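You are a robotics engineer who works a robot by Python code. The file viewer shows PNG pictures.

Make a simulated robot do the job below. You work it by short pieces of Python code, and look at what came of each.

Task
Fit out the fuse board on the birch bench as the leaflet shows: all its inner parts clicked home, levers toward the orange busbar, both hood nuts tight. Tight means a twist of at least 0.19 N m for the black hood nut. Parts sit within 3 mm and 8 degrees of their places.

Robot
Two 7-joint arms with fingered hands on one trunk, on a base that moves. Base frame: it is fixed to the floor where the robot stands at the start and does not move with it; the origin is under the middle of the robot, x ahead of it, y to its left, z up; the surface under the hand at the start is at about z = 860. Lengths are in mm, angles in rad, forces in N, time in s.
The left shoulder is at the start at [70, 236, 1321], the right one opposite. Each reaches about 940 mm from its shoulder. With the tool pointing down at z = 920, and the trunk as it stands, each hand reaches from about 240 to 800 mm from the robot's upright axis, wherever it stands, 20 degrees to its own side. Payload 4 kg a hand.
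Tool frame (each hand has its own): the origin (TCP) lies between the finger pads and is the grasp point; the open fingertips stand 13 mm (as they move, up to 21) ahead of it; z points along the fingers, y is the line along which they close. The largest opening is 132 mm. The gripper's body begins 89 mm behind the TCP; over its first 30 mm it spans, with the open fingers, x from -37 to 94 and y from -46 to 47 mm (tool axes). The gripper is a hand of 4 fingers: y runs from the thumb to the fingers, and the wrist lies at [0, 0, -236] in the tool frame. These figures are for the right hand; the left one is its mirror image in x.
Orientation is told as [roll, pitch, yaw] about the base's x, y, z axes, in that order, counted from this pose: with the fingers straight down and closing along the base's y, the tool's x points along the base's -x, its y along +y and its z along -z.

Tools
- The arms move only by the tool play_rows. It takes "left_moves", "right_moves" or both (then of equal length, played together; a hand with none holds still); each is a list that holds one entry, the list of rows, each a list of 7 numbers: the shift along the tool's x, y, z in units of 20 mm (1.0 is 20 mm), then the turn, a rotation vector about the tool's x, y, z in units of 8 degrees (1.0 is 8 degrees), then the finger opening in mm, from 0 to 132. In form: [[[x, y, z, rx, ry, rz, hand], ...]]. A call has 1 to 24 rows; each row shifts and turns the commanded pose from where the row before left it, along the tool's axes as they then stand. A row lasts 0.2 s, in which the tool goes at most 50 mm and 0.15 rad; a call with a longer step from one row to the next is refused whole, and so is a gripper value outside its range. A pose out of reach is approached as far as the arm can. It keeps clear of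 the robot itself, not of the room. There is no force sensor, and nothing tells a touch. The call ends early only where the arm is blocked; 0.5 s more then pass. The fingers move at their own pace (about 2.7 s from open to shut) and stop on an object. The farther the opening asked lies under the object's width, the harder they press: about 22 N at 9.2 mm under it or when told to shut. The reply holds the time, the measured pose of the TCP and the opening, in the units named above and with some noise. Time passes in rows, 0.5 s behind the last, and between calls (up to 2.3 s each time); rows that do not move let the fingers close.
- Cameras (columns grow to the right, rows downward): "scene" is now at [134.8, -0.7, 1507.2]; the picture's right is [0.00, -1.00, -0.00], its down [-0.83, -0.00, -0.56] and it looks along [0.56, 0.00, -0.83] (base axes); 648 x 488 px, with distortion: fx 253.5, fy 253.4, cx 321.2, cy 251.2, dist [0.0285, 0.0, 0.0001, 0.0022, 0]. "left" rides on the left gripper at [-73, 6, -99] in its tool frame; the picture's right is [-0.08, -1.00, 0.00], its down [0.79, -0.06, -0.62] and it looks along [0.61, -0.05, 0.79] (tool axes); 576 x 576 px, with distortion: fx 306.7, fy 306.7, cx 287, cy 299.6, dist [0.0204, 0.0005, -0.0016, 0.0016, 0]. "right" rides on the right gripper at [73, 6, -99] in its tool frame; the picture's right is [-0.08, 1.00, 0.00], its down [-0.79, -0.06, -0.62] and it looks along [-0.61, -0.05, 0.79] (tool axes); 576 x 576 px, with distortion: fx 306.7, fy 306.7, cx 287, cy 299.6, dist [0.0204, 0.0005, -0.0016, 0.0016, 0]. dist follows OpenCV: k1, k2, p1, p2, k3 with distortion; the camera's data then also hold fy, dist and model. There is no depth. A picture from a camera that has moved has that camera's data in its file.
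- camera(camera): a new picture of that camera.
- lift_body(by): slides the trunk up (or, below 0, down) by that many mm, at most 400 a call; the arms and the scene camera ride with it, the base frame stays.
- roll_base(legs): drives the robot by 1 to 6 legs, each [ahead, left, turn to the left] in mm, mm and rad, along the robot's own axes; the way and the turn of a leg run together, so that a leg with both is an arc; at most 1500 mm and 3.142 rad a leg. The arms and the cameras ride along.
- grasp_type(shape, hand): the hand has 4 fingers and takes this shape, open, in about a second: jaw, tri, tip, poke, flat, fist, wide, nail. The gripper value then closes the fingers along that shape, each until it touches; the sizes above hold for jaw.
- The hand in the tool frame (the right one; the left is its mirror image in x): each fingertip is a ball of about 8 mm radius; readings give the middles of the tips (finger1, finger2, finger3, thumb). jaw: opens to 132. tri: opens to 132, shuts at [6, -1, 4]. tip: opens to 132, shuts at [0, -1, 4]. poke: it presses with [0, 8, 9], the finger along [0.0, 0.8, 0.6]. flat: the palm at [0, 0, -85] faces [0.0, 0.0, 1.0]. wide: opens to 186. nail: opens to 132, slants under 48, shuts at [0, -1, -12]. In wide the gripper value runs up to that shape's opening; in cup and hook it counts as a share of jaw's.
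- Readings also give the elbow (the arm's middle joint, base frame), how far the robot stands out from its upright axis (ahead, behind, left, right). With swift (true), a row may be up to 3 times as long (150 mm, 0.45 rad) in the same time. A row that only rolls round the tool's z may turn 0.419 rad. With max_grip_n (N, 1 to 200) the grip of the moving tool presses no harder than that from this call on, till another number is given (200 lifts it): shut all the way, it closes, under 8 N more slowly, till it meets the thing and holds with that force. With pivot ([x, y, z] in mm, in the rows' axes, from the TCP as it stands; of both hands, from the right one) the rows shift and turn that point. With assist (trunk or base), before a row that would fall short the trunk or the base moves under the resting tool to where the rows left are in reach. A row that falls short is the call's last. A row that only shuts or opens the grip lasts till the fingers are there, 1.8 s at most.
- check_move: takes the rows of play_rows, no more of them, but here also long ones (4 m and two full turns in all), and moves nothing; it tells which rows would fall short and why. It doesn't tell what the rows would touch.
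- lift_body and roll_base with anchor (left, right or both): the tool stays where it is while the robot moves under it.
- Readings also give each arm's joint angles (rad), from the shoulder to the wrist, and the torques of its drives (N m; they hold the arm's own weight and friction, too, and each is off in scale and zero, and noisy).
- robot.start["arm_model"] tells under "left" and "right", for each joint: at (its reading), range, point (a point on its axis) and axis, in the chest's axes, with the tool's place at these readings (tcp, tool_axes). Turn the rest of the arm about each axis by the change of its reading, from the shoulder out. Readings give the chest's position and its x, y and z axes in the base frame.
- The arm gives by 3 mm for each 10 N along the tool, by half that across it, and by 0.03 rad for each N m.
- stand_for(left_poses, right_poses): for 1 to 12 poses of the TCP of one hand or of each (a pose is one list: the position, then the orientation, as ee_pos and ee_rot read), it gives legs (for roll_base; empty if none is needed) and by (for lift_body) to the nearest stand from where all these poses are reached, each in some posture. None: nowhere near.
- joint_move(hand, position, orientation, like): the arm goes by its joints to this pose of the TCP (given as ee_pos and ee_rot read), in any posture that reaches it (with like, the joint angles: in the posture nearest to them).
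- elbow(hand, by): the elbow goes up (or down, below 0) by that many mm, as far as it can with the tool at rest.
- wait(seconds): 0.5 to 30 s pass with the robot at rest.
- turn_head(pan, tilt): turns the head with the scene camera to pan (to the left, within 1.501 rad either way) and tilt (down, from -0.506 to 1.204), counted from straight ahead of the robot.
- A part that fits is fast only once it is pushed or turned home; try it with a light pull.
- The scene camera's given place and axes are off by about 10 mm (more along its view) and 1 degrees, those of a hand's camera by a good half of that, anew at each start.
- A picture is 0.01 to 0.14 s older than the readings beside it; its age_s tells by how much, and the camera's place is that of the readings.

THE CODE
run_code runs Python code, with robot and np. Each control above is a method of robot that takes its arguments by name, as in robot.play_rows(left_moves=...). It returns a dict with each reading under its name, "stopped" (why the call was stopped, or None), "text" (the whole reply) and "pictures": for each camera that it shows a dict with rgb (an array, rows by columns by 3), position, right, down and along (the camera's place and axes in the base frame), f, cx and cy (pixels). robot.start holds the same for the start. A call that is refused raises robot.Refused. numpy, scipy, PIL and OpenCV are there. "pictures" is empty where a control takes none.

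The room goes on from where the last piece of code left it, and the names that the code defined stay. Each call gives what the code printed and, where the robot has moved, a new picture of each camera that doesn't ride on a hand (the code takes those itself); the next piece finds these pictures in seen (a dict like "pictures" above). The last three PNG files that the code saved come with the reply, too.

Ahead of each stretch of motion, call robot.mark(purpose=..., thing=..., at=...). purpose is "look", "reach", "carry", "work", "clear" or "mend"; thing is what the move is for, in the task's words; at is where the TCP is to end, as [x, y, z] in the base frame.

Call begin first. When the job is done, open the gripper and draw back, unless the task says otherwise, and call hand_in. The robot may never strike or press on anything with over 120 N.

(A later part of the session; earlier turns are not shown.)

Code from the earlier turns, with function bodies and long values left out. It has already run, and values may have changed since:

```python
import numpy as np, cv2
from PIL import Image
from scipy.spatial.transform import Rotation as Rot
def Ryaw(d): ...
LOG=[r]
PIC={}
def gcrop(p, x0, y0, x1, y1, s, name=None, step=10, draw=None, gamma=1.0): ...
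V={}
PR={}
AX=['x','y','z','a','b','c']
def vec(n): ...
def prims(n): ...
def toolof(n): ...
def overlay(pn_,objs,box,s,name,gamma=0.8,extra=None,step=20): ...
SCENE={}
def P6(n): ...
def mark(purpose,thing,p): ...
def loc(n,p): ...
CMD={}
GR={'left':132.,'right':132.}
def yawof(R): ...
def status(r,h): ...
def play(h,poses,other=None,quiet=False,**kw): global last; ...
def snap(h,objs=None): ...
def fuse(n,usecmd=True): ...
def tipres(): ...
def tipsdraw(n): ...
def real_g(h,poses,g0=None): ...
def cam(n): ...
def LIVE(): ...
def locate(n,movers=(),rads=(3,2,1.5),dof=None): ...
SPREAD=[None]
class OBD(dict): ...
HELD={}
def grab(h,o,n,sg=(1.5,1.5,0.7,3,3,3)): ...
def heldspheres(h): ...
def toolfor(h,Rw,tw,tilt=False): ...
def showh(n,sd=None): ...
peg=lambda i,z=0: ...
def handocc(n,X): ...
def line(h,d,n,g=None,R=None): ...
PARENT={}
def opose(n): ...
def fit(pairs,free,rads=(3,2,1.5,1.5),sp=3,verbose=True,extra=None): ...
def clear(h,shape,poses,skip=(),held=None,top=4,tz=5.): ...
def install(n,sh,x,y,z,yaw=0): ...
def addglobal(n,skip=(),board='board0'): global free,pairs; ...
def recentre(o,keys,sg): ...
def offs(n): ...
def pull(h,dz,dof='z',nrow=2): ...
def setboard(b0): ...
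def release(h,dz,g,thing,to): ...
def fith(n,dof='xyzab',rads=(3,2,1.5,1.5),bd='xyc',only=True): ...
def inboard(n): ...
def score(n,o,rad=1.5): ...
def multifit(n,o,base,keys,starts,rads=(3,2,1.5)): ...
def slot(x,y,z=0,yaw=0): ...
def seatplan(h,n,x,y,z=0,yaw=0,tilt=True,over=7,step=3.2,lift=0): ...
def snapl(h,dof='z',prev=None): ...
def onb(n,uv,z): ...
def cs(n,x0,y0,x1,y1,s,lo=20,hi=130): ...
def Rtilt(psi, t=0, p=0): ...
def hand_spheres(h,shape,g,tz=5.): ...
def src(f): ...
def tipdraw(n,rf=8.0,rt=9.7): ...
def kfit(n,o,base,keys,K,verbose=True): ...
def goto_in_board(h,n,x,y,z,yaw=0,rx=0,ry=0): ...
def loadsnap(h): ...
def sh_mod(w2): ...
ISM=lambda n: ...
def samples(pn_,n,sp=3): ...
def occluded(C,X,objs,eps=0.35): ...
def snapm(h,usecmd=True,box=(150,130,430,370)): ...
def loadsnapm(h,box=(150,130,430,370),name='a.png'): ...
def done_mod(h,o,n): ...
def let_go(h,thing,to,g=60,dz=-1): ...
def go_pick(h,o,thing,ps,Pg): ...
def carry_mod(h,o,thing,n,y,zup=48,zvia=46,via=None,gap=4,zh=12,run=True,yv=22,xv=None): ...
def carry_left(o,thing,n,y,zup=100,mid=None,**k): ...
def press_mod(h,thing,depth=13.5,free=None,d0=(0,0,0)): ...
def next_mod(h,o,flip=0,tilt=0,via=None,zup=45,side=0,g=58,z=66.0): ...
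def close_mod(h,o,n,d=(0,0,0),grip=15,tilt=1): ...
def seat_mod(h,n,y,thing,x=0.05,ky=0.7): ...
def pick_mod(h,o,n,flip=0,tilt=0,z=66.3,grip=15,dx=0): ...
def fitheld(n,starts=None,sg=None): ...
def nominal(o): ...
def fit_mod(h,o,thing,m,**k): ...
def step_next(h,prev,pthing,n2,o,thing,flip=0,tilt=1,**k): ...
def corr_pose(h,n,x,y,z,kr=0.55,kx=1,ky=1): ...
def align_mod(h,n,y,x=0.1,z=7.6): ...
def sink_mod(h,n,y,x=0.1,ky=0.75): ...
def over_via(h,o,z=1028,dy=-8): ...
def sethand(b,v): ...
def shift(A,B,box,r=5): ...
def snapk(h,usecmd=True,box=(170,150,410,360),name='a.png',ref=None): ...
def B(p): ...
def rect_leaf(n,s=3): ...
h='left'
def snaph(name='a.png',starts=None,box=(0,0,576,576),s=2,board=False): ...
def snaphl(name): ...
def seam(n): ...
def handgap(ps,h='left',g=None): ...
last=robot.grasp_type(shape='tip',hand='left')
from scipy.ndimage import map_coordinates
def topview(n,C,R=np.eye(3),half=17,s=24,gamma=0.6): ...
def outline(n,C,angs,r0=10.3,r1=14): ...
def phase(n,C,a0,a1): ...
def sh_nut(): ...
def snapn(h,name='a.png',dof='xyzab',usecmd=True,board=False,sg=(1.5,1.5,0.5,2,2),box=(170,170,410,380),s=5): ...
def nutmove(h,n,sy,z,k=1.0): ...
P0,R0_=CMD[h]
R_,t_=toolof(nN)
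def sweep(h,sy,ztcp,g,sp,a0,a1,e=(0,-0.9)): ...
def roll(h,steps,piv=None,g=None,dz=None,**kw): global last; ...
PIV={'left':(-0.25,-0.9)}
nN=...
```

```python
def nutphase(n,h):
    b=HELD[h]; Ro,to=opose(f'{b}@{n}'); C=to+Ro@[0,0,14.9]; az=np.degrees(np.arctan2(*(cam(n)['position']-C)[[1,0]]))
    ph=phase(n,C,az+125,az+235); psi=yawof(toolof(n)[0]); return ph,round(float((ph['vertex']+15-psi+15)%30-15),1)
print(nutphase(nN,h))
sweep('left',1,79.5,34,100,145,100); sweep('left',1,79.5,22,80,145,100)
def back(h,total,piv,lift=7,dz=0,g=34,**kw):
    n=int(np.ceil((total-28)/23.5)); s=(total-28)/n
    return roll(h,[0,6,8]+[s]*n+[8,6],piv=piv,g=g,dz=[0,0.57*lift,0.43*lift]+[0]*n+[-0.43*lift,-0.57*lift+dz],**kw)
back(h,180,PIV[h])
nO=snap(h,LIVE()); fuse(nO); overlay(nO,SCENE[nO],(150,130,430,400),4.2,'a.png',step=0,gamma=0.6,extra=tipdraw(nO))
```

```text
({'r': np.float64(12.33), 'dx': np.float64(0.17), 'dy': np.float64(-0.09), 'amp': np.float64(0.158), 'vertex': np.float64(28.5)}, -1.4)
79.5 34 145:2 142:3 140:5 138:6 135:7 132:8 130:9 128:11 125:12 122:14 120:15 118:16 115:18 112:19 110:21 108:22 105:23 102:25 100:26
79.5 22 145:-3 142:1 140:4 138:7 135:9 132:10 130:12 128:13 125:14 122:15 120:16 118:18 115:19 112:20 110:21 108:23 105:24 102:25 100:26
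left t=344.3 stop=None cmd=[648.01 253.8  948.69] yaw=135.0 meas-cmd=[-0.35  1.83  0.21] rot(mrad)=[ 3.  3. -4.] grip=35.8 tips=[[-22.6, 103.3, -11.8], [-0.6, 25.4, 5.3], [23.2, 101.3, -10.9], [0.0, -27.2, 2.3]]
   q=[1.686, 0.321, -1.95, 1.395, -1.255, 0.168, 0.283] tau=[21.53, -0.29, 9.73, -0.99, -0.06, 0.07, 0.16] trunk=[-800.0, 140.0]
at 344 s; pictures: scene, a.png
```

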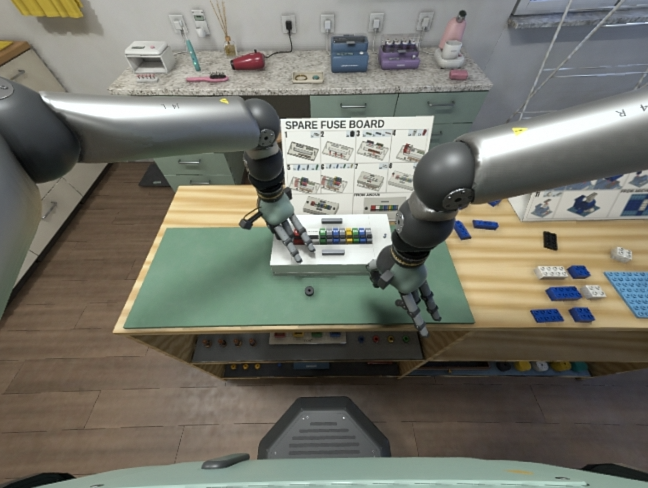

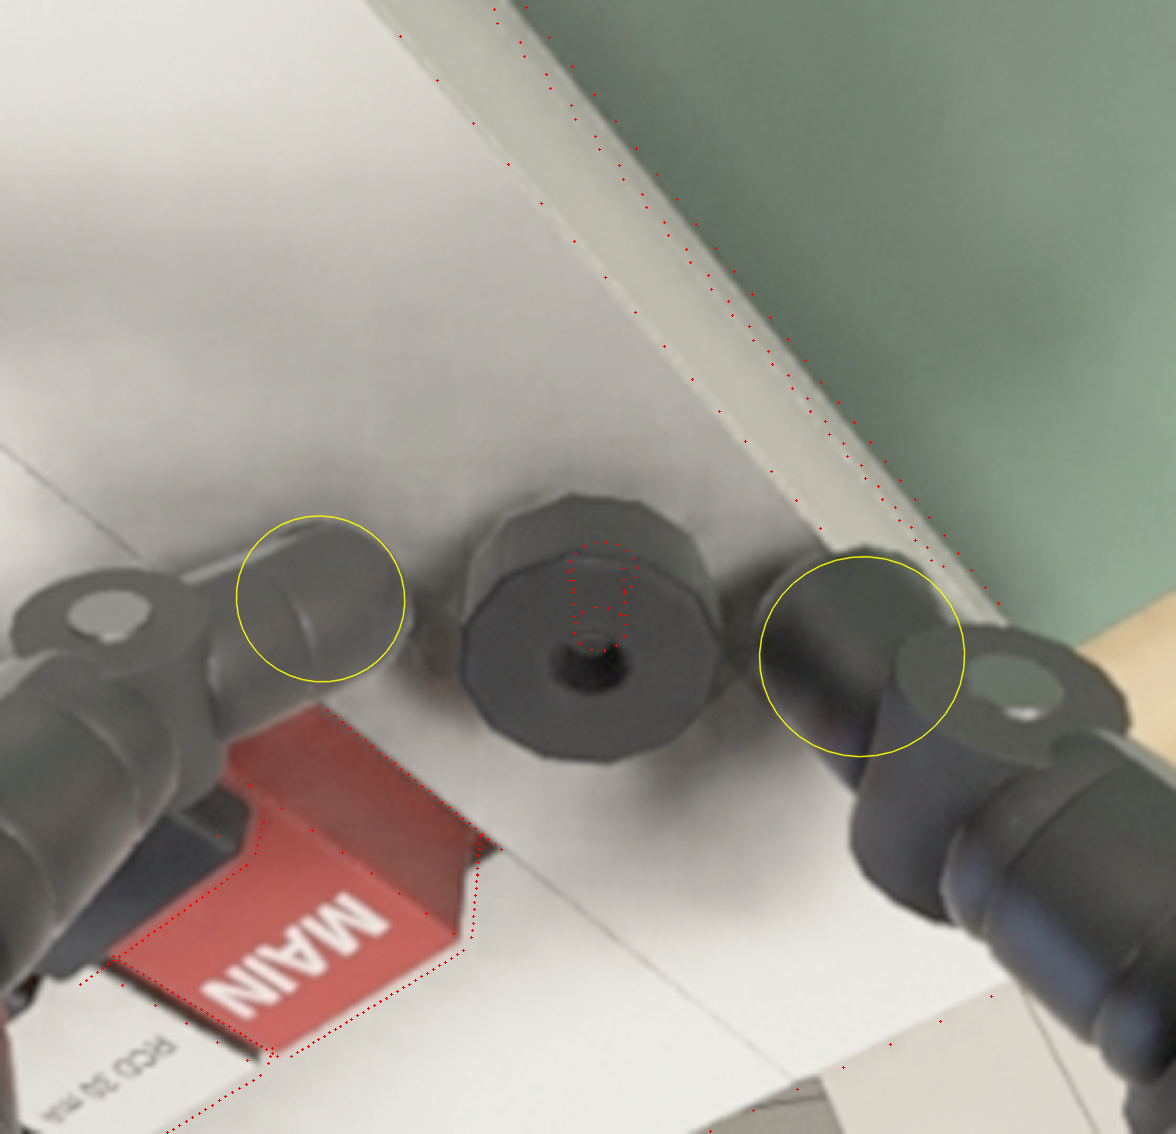

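```python
HELD.pop('left',None); install('nutLI','nut',0,144.93,65.3,0)
def nutsnap(h,o,n=None,name='a.png',box=(150,130,430,400),s=4.2,usecmd=False):
    if n is None: n=snap(h,LIVE()); fuse(n,usecmd)
    SCENE[n]=LIVE(); recentre('board','xyc',(2,2,1)); objs=[a for a in SCENE[n] if (a=='board' or a in PARENT) and a!=o]
    fit([(n,a) for a in objs],P6(n)+['board.x','board.y','board.c'],rads=(4,3,2,1.5),verbose=False)
    sy=np.sign(V[o+'.y']); PR[o+'.x']=(0,0.3); PR[o+'.y']=(sy*144.93,0.3); PR[o+'.z']=(V[o+'.z'],2)
    multifit(n,o,o,'xyz',[{},{'z':-1},{'z':-2},{'z':1}],rads=(3,2,1.5,1.2)); R_,t_=toolof(n); C=loc(o,[0,0,14.9]); az=np.degrees(np.arctan2(*(cam(n)['position']-C)[[1,0]]))
    ph=phase(n,C,az+125,az+235); psi=yawof(R_)
    print(n,'board',vec('board')[[0,1,5]],'nut bottom in tool',R_.T@(loc(o,[0,0,0])-t_),'tool-cmd',t_-PIC[n]['cmd'][0],'vertex',ph['vertex'],'amp',ph['amp'],'flat-vs-pinch',round(float((ph['vertex']+15-psi+15)%30-15),1))
    overlay(n,SCENE[n],box,s,name,step=0,gamma=0.6,extra=tipdraw(n)); return n
nutsnap(h,'nutLI',nO)
roll(h,[0],g=0,max_grip_n=12)
roll(h,[-7,-16,-22,-23,-23,-23,-23,-22,-18,-9],piv=PIV[h])
nN=nutsnap(h,'nutLI',name='b.png',box=(110,90,470,440),s=3.3)
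```

```text
scores [58, 58, 58, 58] nutLI [ -0.06 144.97  66.47   0.     0.     0.  ] sd [0.16 0.15 0.3 ]
L170 board [648.07 111.     0.18] nut bottom in tool [-0.37 -0.66 12.5 ] tool-cmd [-0.6  1.4  0.6] vertex 28.7 amp 0.144 flat-vs-pinch -1.1
left t=346.0 stop=None cmd=[648.01 253.8  948.69] yaw=135.0 meas-cmd=[-0.6   1.96  0.11] rot(mrad)=[ 4.  7. -3.] grip=18.7 tips=[[-22.0, 93.0, -4.3], [0.4, 15.6, 5.7], [23.3, 94.1, -5.5], [-0.2, -19.5, 3.2]]
   q=[1.686, 0.321, -1.95, 1.395, -1.255, 0.168, 0.284] tau=[21.22, 0.44, 9.63, -0.71, 0.11, 0.24, 0.13] trunk=[-800.0, 140.0]
left t=348.8 stop=None cmd=[649.01 255.37 948.69] yaw=-51.0 meas-cmd=[-0.86  1.67 -0.39] rot(mrad)=[ 5.  3. -0.] grip=18.9 tips=[[-22.8, 78.1, 3.3], [-0.2, 16.6, 5.5], [23.3, 79.4, 4.3], [0.4, -18.9, 1.7]]
   q=[1.876, 0.223, -2.299, 1.47, -0.944, 0.354, -2.791] tau=[21.96, 0.7, 9.65, -3.76, 0.45, -0.14, 0.12] trunk=[-800.0, 140.0]
scores [59, 59, 59, 59] nutLI [  0.03 145.17  65.46   0.     0.     0.  ] sd [0.15 0.16 0.31]
L171 board [648.24 111.66   0.31] nut bottom in tool [ 0.19 -0.08 12.61] tool-cmd [-1.31  1.29 -0.32] vertex 21.2 amp 0.197 flat-vs-pinch -2.7
at 349 s; pictures: scene, a.png, b.png
```

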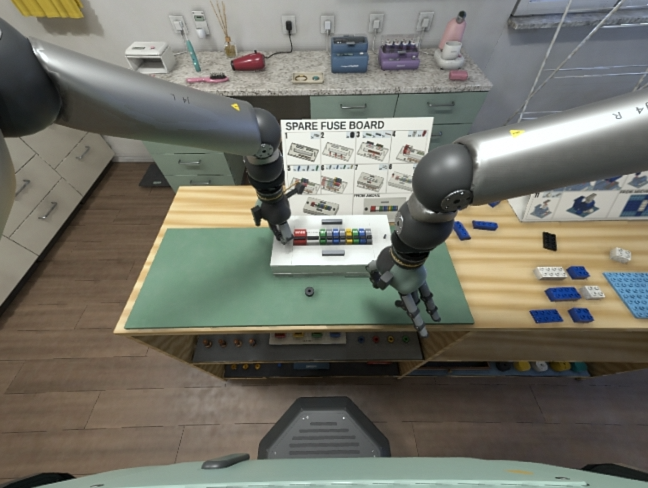

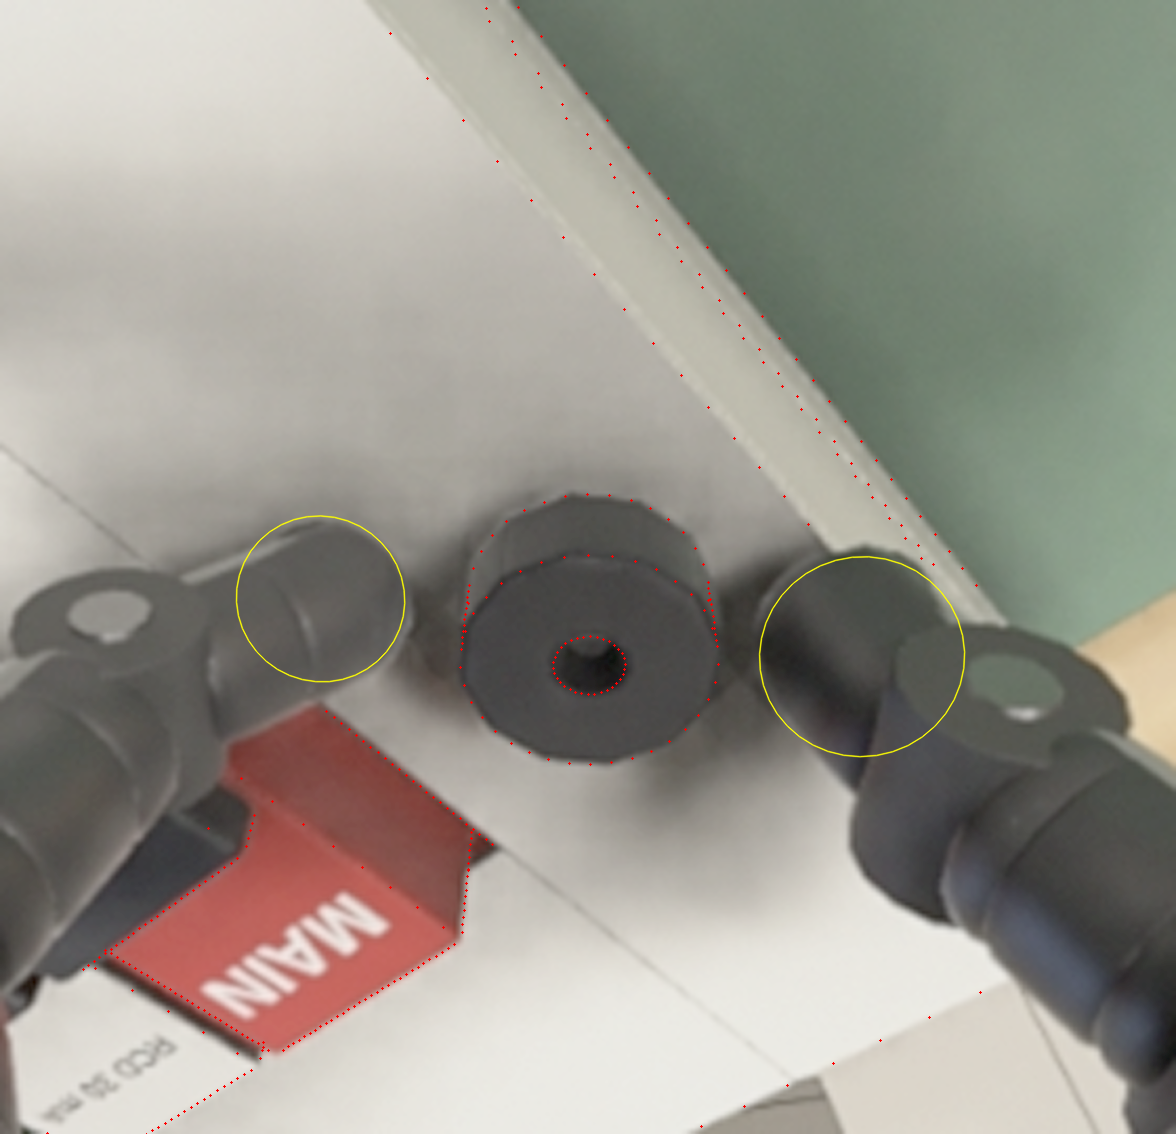

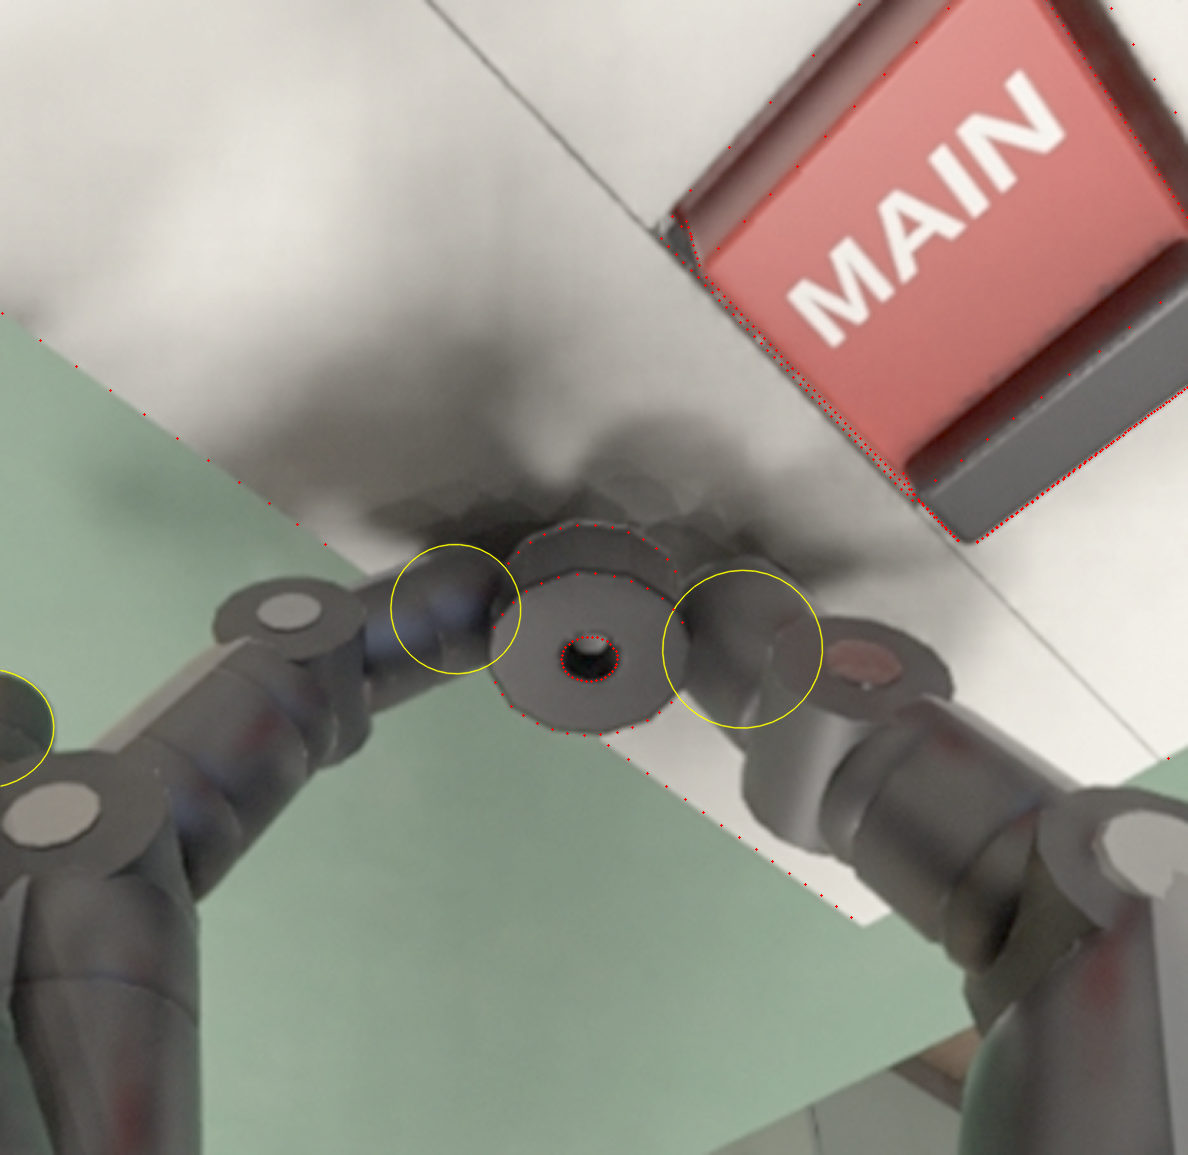

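```python
def holes(ns,name='a.png'):
    ims=[]
    for n in ns:
        im=gcrop(PIC[n],274,272,306,304,12,step=4,gamma=0.5); cv2.putText(im,n,(250,370),0,0.7,(255,255,0),2); ims.append(im)
    while len(ims)%4: ims.append(0*ims[0])
    Image.fromarray(np.vstack([np.hstack(ims[i:i+4]) for i in range(0,len(ims),4)])).save(name)
holes(['L168','L169','L170','L171'])
```

```text
at 349 s; pictures: a.png
```

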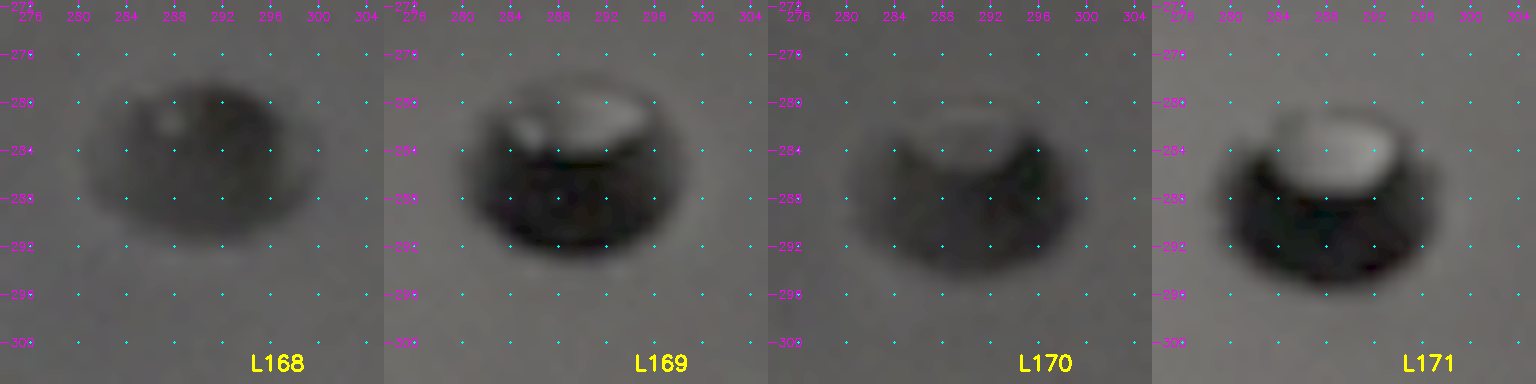

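```python
def jointnut(ns,o,z0_):
    keep={k:V[k] for k in P6('board')+P6('hoodI')+P6(o)}; V[o+'.z']=z0_
    for n in ns:
        SCENE[n]=LIVE()
        for a,s in zip(AX,(1.5,1.5,0.8,2,2,2)): PR[f'{n}.{a}']=(0,s)
    recentre('hoodI','xyzc',(1,1,1.5,0.5)); recentre(o,'xyz',(1,1,2)); recentre('board','xyc',(2,2,1))
    objs=['board','hoodI','mainI','rcdI','gr2I','blu1I',o]
    sd=fit([(n,a) for n in ns for a in objs],sum([P6(n) for n in ns],[])+['board.x','board.y','board.c']+['hoodI.'+a for a in 'xyzc']+[o+'.'+a for a in 'xyz'],rads=(4,3,2,1.5,1.2),verbose=False)
    print(ns,'nut',vec(o)[:3],'hood',vec('hoodI')[[0,1,2,5]],'gap',round(V[o+'.z']-V['hoodI.z']-V['hH'],2),'sd',round(sd[o+'.z'],2),round(sd['hoodI.z'],2),[vec(n) for n in ns])
    V.update(keep)
jointnut(['L169','L170'],'nutLI',66)
jointnut(['L168'],'nutLI',66.5)
jointnut(['L171'],'nutLI',65.3)
jointnut(['L170'],'nutLI',66)
jointnut(['L169'],'nutLI',66)
```

```text
['L169', 'L170'] nut [  0.22 145.21  65.98] hood [ 0.8   0.57 20.94 -0.15] gap 3.98 sd 0.1 0.09 [array([-0.85, -0.65,  0.12,  2.17, -2.19,  0.24]), array([ 0.62,  0.93,  0.67, -1.29,  2.64, -0.05])]
['L168'] nut [  0.47 145.41  66.64] hood [ 0.61  0.48 21.02 -0.2 ] gap 4.56 sd 0.44 0.16 [array([-0.04,  0.18,  0.66,  0.2 ,  2.23, -0.02])]
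['L171'] nut [ -0.11 145.39  65.15] hood [ 0.73  0.8  20.75 -0.15] gap 3.35 sd 0.42 0.18 [array([-0.15, -0.11,  0.25,  1.92, -1.91, -0.03])]
['L170'] nut [  0.2  145.4   66.43] hood [ 0.56  0.37 20.95 -0.24] gap 4.42 sd 0.39 0.15 [array([ 0.08,  0.42,  0.82, -0.09,  3.28,  0.03])]
['L169'] nut [ -0.26 145.37  65.39] hood [ 0.85  0.67 20.72 -0.1 ] gap 3.61 sd 0.45 0.2 [array([-0.42, -0.07,  0.07,  2.16, -2.38, -0.07])]
at 349 s; pictures: none, as the robot has not moved
```

```python
def gauge(n):
    g=cv2.cvtColor(PIC[n]['rgb'],cv2.COLOR_RGB2GRAY).astype(float); sub=g[278:300,280:300]; w=np.maximum(np.percentile(sub,45)-sub,0); cx_=280+(w.sum(0)*np.arange(20)).sum()/w.sum()
    rr=np.arange(277,301,0.05); I=np.mean([map_coordinates(g,[rr,rr*0+cx_+d],order=3) for d in (-1,0,1)],0); j=np.argmin(cv2.blur(I[:,None],(1,41))[:,0]); d=np.gradient(I)
    def cen(m_,s):
        q=np.maximum(s*d*m_,0); q=np.maximum(q-0.5*q.max(),0); return (q*rr).sum()/q.sum()
    a=cen(rr<rr[j],-1); b=cen(rr>rr[j],1); return round(b-a,2),round(a,2),round(b,2)
STROKE=[-7,-16,-22,-23,-23,-23,-22,-20,-16,-8]; print(sum(STROKE))
back(h,180,PIV[h]); nO=nutsnap(h,'nutLI')
roll(h,[0],g=0,max_grip_n=12); roll(h,STROKE,piv=PIV[h])
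nN=nutsnap(h,'nutLI',name='b.png',box=(110,90,470,440),s=3.3)
NS=['L169','L170','L171',nO,nN]; print([(n_,gauge(n_)) for n_ in NS]); holes(NS,'c.png')
jointnut(['L171',nO],'nutLI',65.3)
```

```text
-180
left t=353.3 stop=None cmd=[647.93 253.85 948.69] yaw=129.0 meas-cmd=[-0.68  1.43  1.11] rot(mrad)=[ 0.  4. -4.] grip=34.5 tips=[[-23.1, 101.9, -11.6], [0.6, 25.3, 4.3], [23.1, 101.7, -12.4], [-0.1, -26.9, 4.2]]
   q=[1.702, 0.316, -1.981, 1.403, -1.225, 0.183, 0.192] tau=[20.42, 0.68, 8.7, -1.16, 0.13, 0.0, 0.14] trunk=[-800.0, 140.0]
scores [60, 60, 60, 60] nutLI [ -0.1  145.01  66.1    0.     0.     0.  ] sd [0.14 0.16 0.3 ]
L172 board [648.07 111.56   0.21] nut bottom in tool [-0.98 -1.39 12.68] tool-cmd [-0.91  1.09  0.4 ] vertex 22.7 amp 0.172 flat-vs-pinch -1.1
left t=354.0 stop=None cmd=[647.93 253.85 948.69] yaw=129.0 meas-cmd=[-0.49  1.81  1.31] rot(mrad)=[ 2.  3. -4.] grip=22.0 tips=[[-23.1, 101.9, -11.6], [-0.2, 19.7, 5.3], [23.1, 101.7, -12.4], [0.4, -21.8, 3.8]]
   q=[1.703, 0.316, -1.981, 1.403, -1.225, 0.182, 0.192] tau=[19.88, -0.48, 8.84, -0.75, 0.08, 0.48, 0.08] trunk=[-800.0, 140.0]
left t=356.5 stop=None cmd=[649.01 255.37 948.69] yaw=-51.0 meas-cmd=[-0.76  2.02  0.21] rot(mrad)=[ 1.  1. -3.] grip=19.3 tips=[[-22.8, 77.7, 3.7], [-0.4, 15.5, 5.3], [23.1, 77.3, 4.0], [-0.2, -19.2, 3.2]]
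   q=[1.888, 0.223, -2.316, 1.478, -0.922, 0.363, -2.782] tau=[21.32, 0.47, 8.39, -2.98, 0.47, -0.06, 0.08] trunk=[-800.0, 140.0]
scores [62, 62, 62, 62] nutLI [  0.18 145.24  64.97   0.     0.     0.  ] sd [0.15 0.16 0.3 ]
L173 board [648.59 111.68   0.39] nut bottom in tool [ 0.07 -0.2  13.02] tool-cmd [-1.01  1.61 -0.39] vertex 21.4 amp 0.159 flat-vs-pinch -2.4
[('L169', (np.float64(9.45), np.float64(283.88), np.float64(293.33))), ('L170', (np.float64(10.32), np.float64(284.4), np.float64(294.72))), ('L171', (np.float64(8.83), np.float64(287.07), np.float64(295.9))), ('L172', (np.float64(13.33), np.float64(280.43), np.float64(293.76))), ('L173', (np.float64(7.93), np.float64(287.05), np.float64(294.97)))]
['L171', 'L172'] nut [  0.16 145.31  65.47] hood [ 0.71  0.64 21.04 -0.15] gap 3.37 sd 0.1 0.08 [array([-0.18, -0.51,  0.29,  1.78, -1.92, -0.45]), array([ 0.26,  0.63, -0.27, -0.27,  1.47,  0.61])]
at 356 s; pictures: scene, a.png, b.png, c.png
```

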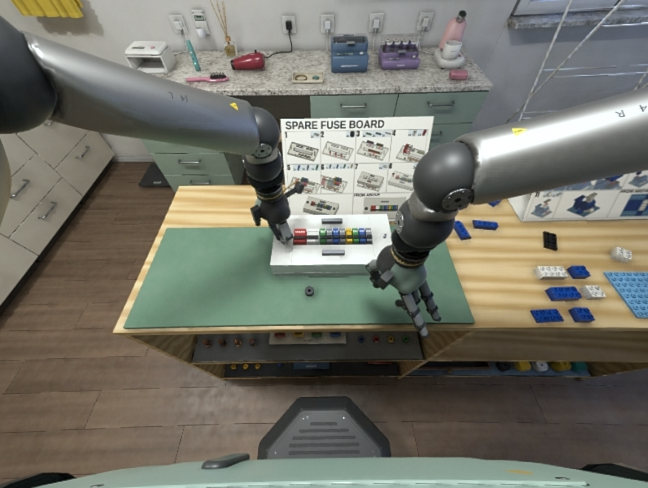

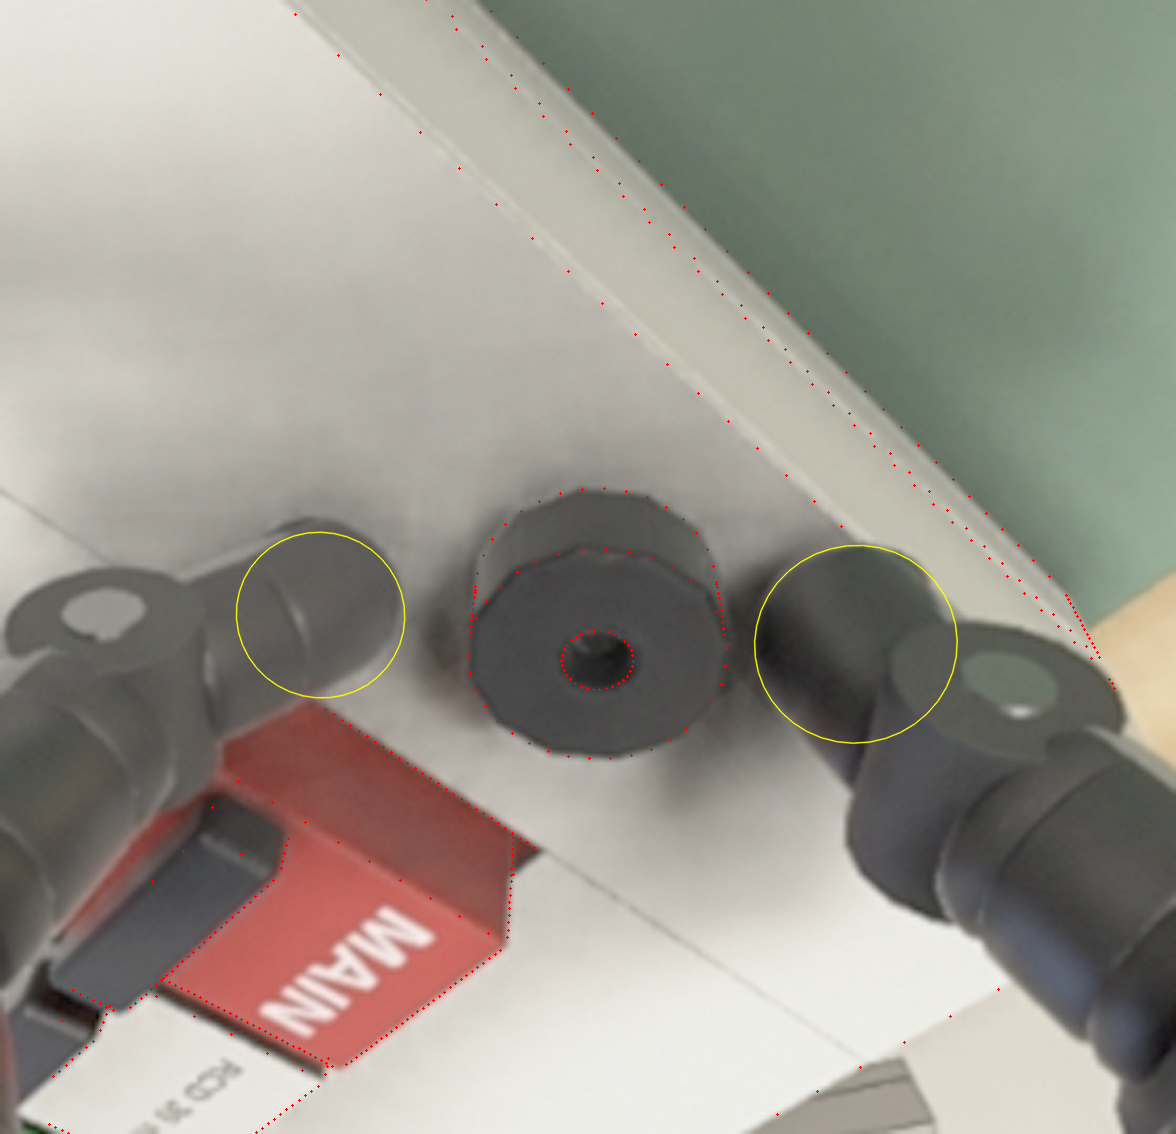

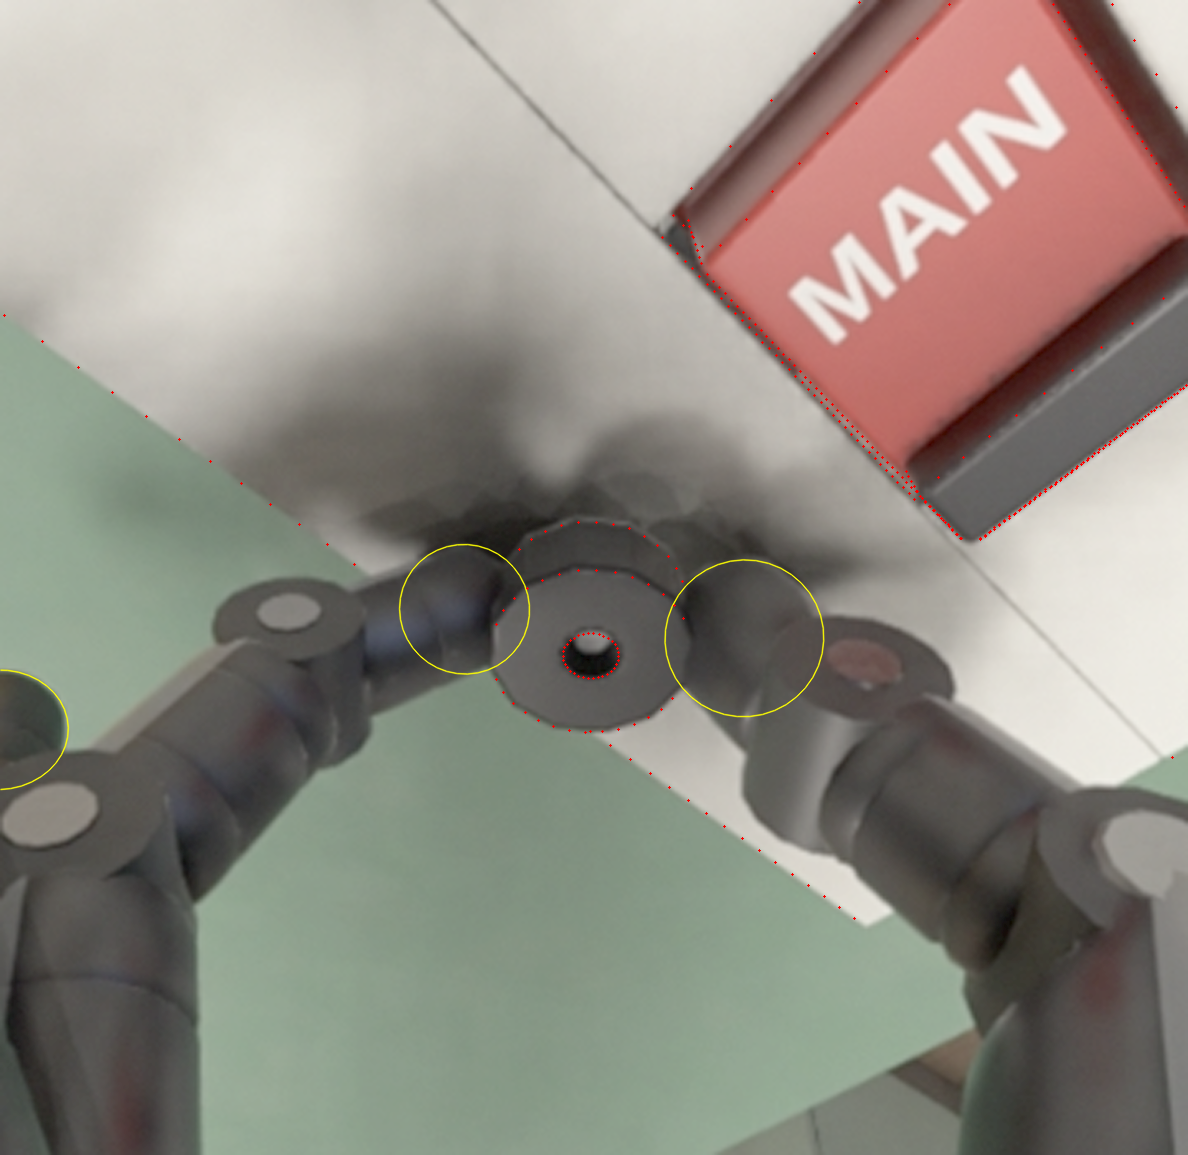

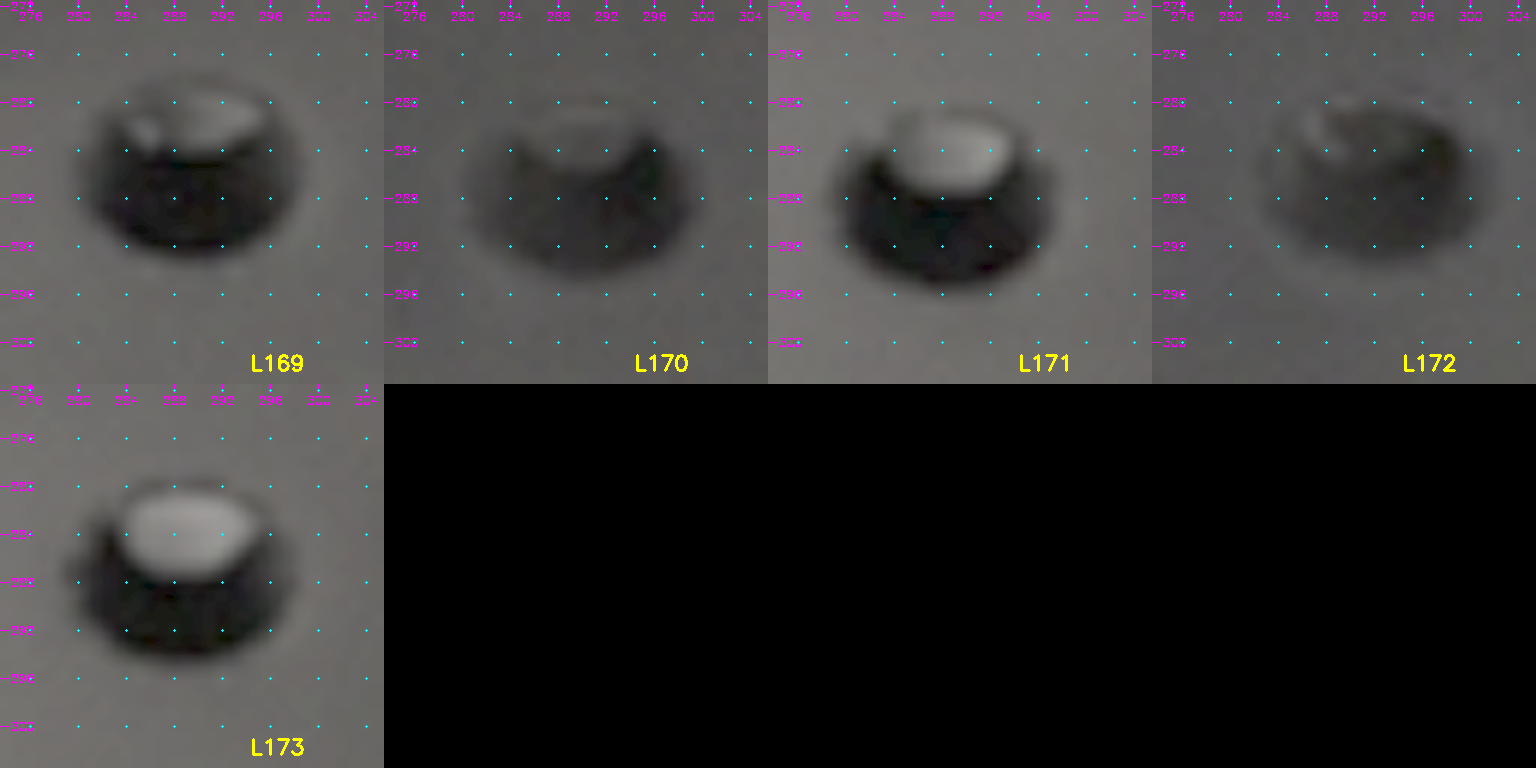

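```python
def cycle(h,piv,ret=180,stroke=None,lift=7,dz=-0.4,g=34,N=12):
    stroke=stroke or STROKE; n=int(np.ceil((ret-28)/23.5)); s=(ret-28)/n
    st=[0,6,8]+[s]*n+[8,6]+[0]+stroke; gg=[g]*(5+n)+[0]*(1+len(stroke)); zz=[0,0.57*lift,0.43*lift]+[0]*n+[-0.43*lift,-0.57*lift+dz]+[0]*(1+len(stroke))
    return roll(h,st,piv=piv,g=gg,dz=zz,max_grip_n=N)
cycle(h,PIV[h])
nN=nutsnap(h,'nutLI',name='b.png',box=(110,90,470,440),s=3.3); NS=['L169','L171','L173',nN]; print([(n_,gauge(n_)[0]) for n_ in NS]); holes(NS,'c.png')
```

```text
left t=362.7 stop=None cmd=[649.01 255.37 948.29] yaw=-51.0 meas-cmd=[-0.61  1.54  0.31] rot(mrad)=[-0.  6. -2.] grip=20.2 tips=[[-22.8, 81.1, 3.5], [-0.2, 16.7, 4.4], [23.4, 81.9, 3.5], [-0.2, -19.2, 3.2]]
   q=[1.871, 0.229, -2.29, 1.464, -0.951, 0.36, -2.803] tau=[19.97, 0.85, 7.0, -2.06, 0.0, 0.13, 0.05] trunk=[-800.0, 140.0]
scores [63, 63, 63, 63] nutLI [  0.16 145.19  64.57   0.     0.     0.  ] sd [0.15 0.16 0.3 ]
L174 board [647.86 111.78   0.38] nut bottom in tool [ 0.51 -0.08 13.07] tool-cmd [-1.46  1.24 -0.34] vertex 5.3 amp 0.177 flat-vs-pinch 11.5
[('L169', np.float64(9.45)), ('L171', np.float64(8.83)), ('L173', np.float64(7.93)), ('L174', np.float64(7.27))]
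at 363 s; pictures: scene, b.png, c.png
```

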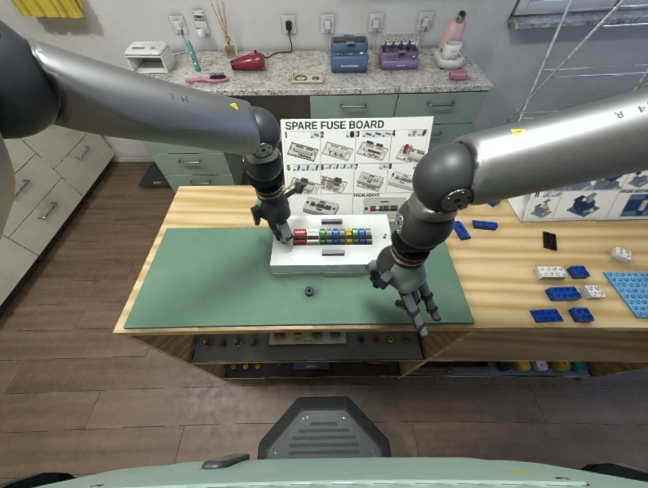

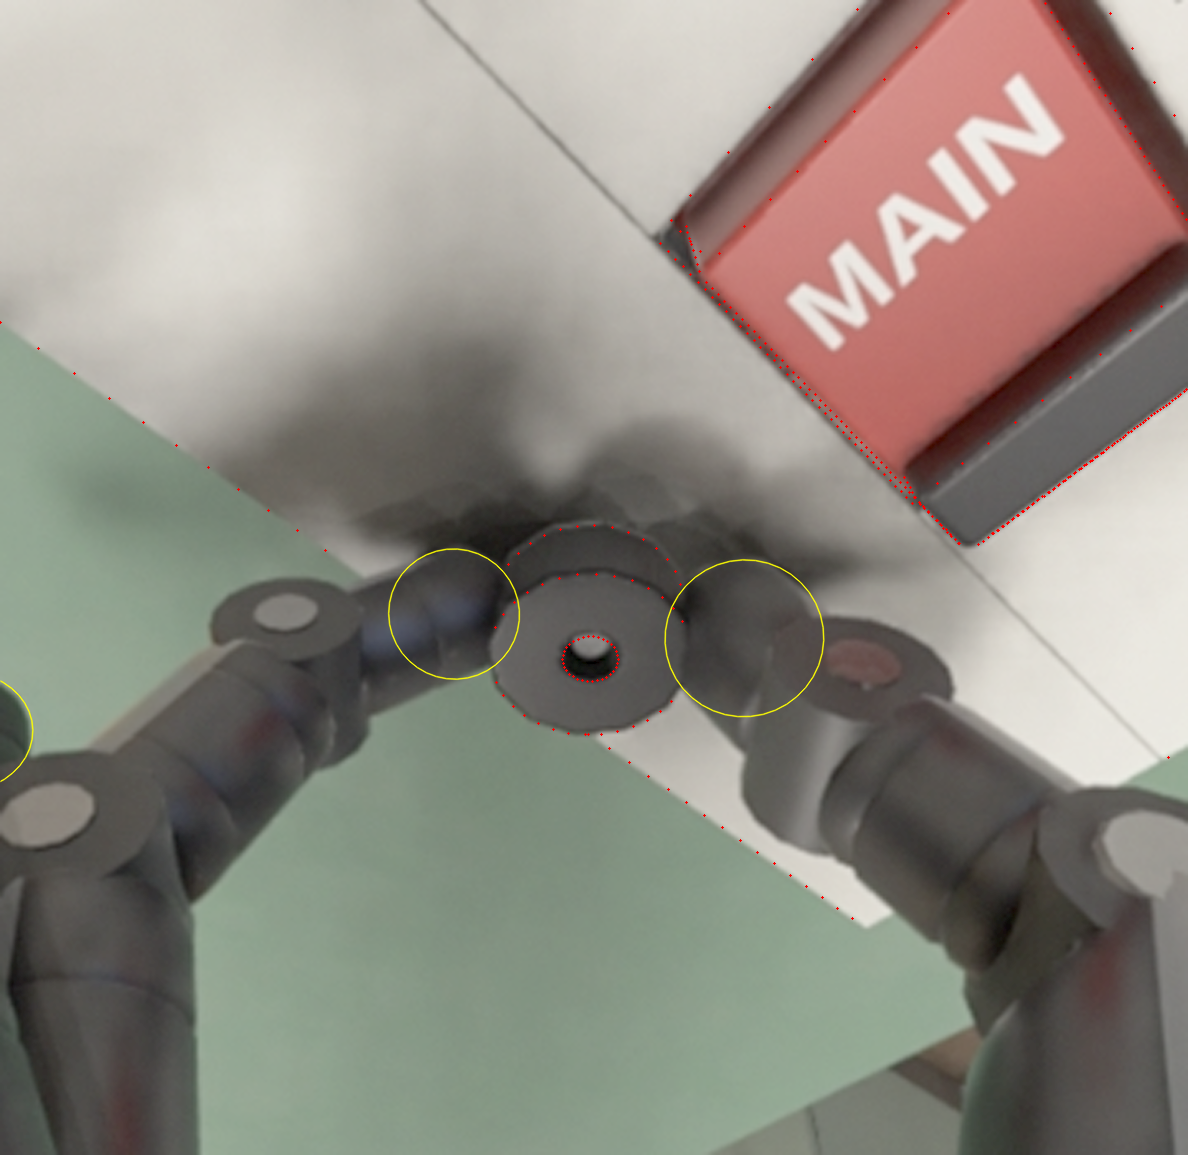

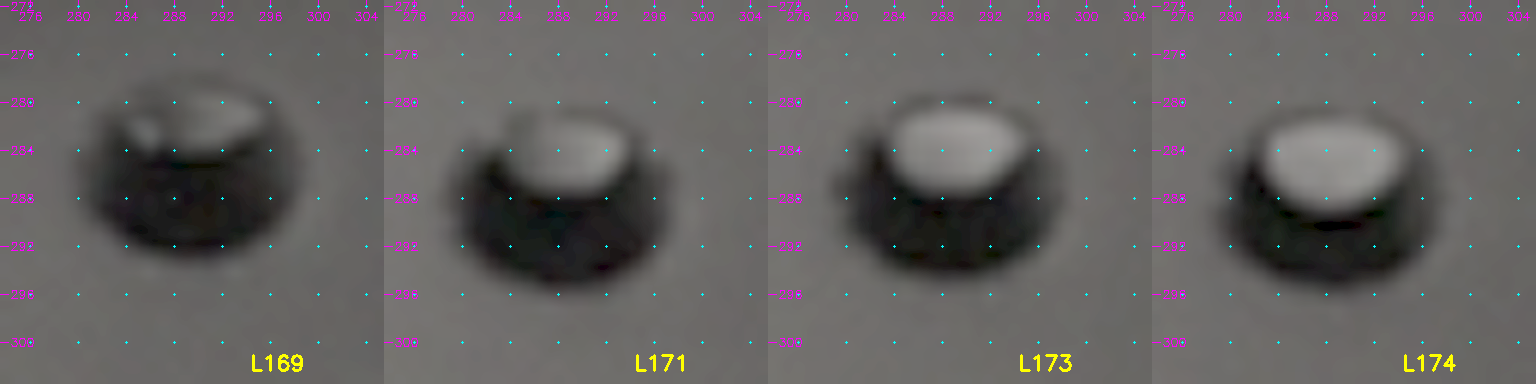

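```python
STROKE0=[0]+STROKE
def endcheck(h,o):
    n=nutsnap(h,o,name='b.png',box=(170,170,410,380),s=4); NS.append(n); print([(n_,float(gauge(n_)[0])) for n_ in NS]); holes(NS[-4:],'c.png'); return n
cycle(h,PIV[h],stroke=STROKE0); nN=endcheck(h,'nutLI')
```

```text
left t=369.3 stop=None cmd=[649.01 255.37 947.89] yaw=-51.0 meas-cmd=[-0.48  1.48  0.11] rot(mrad)=[-2.  5. -1.] grip=20.4 tips=[[-23.0, 87.7, -0.7], [-0.2, 16.7, 4.4], [22.8, 86.2, 0.6], [-0.2, -19.2, 3.2]]
   q=[1.88, 0.222, -2.309, 1.466, -0.93, 0.367, -2.791] tau=[19.62, 0.32, 6.22, -2.32, -0.19, 0.19, 0.02] trunk=[-800.0, 140.0]
scores [59, 59, 59, 59] nutLI [  0.16 145.15  64.13   0.     0.     0.  ] sd [0.16 0.17 0.31]
L175 board [647.88 112.     0.34] nut bottom in tool [ 0.88  0.02 13.43] tool-cmd [-1.23  1.09 -0.02] vertex 10.2 amp 0.183 flat-vs-pinch -13.7
[('L169', 9.45), ('L171', 8.83), ('L173', 7.93), ('L174', 7.27), ('L175', 6.26)]
at 369 s; pictures: scene, b.png, c.png
```

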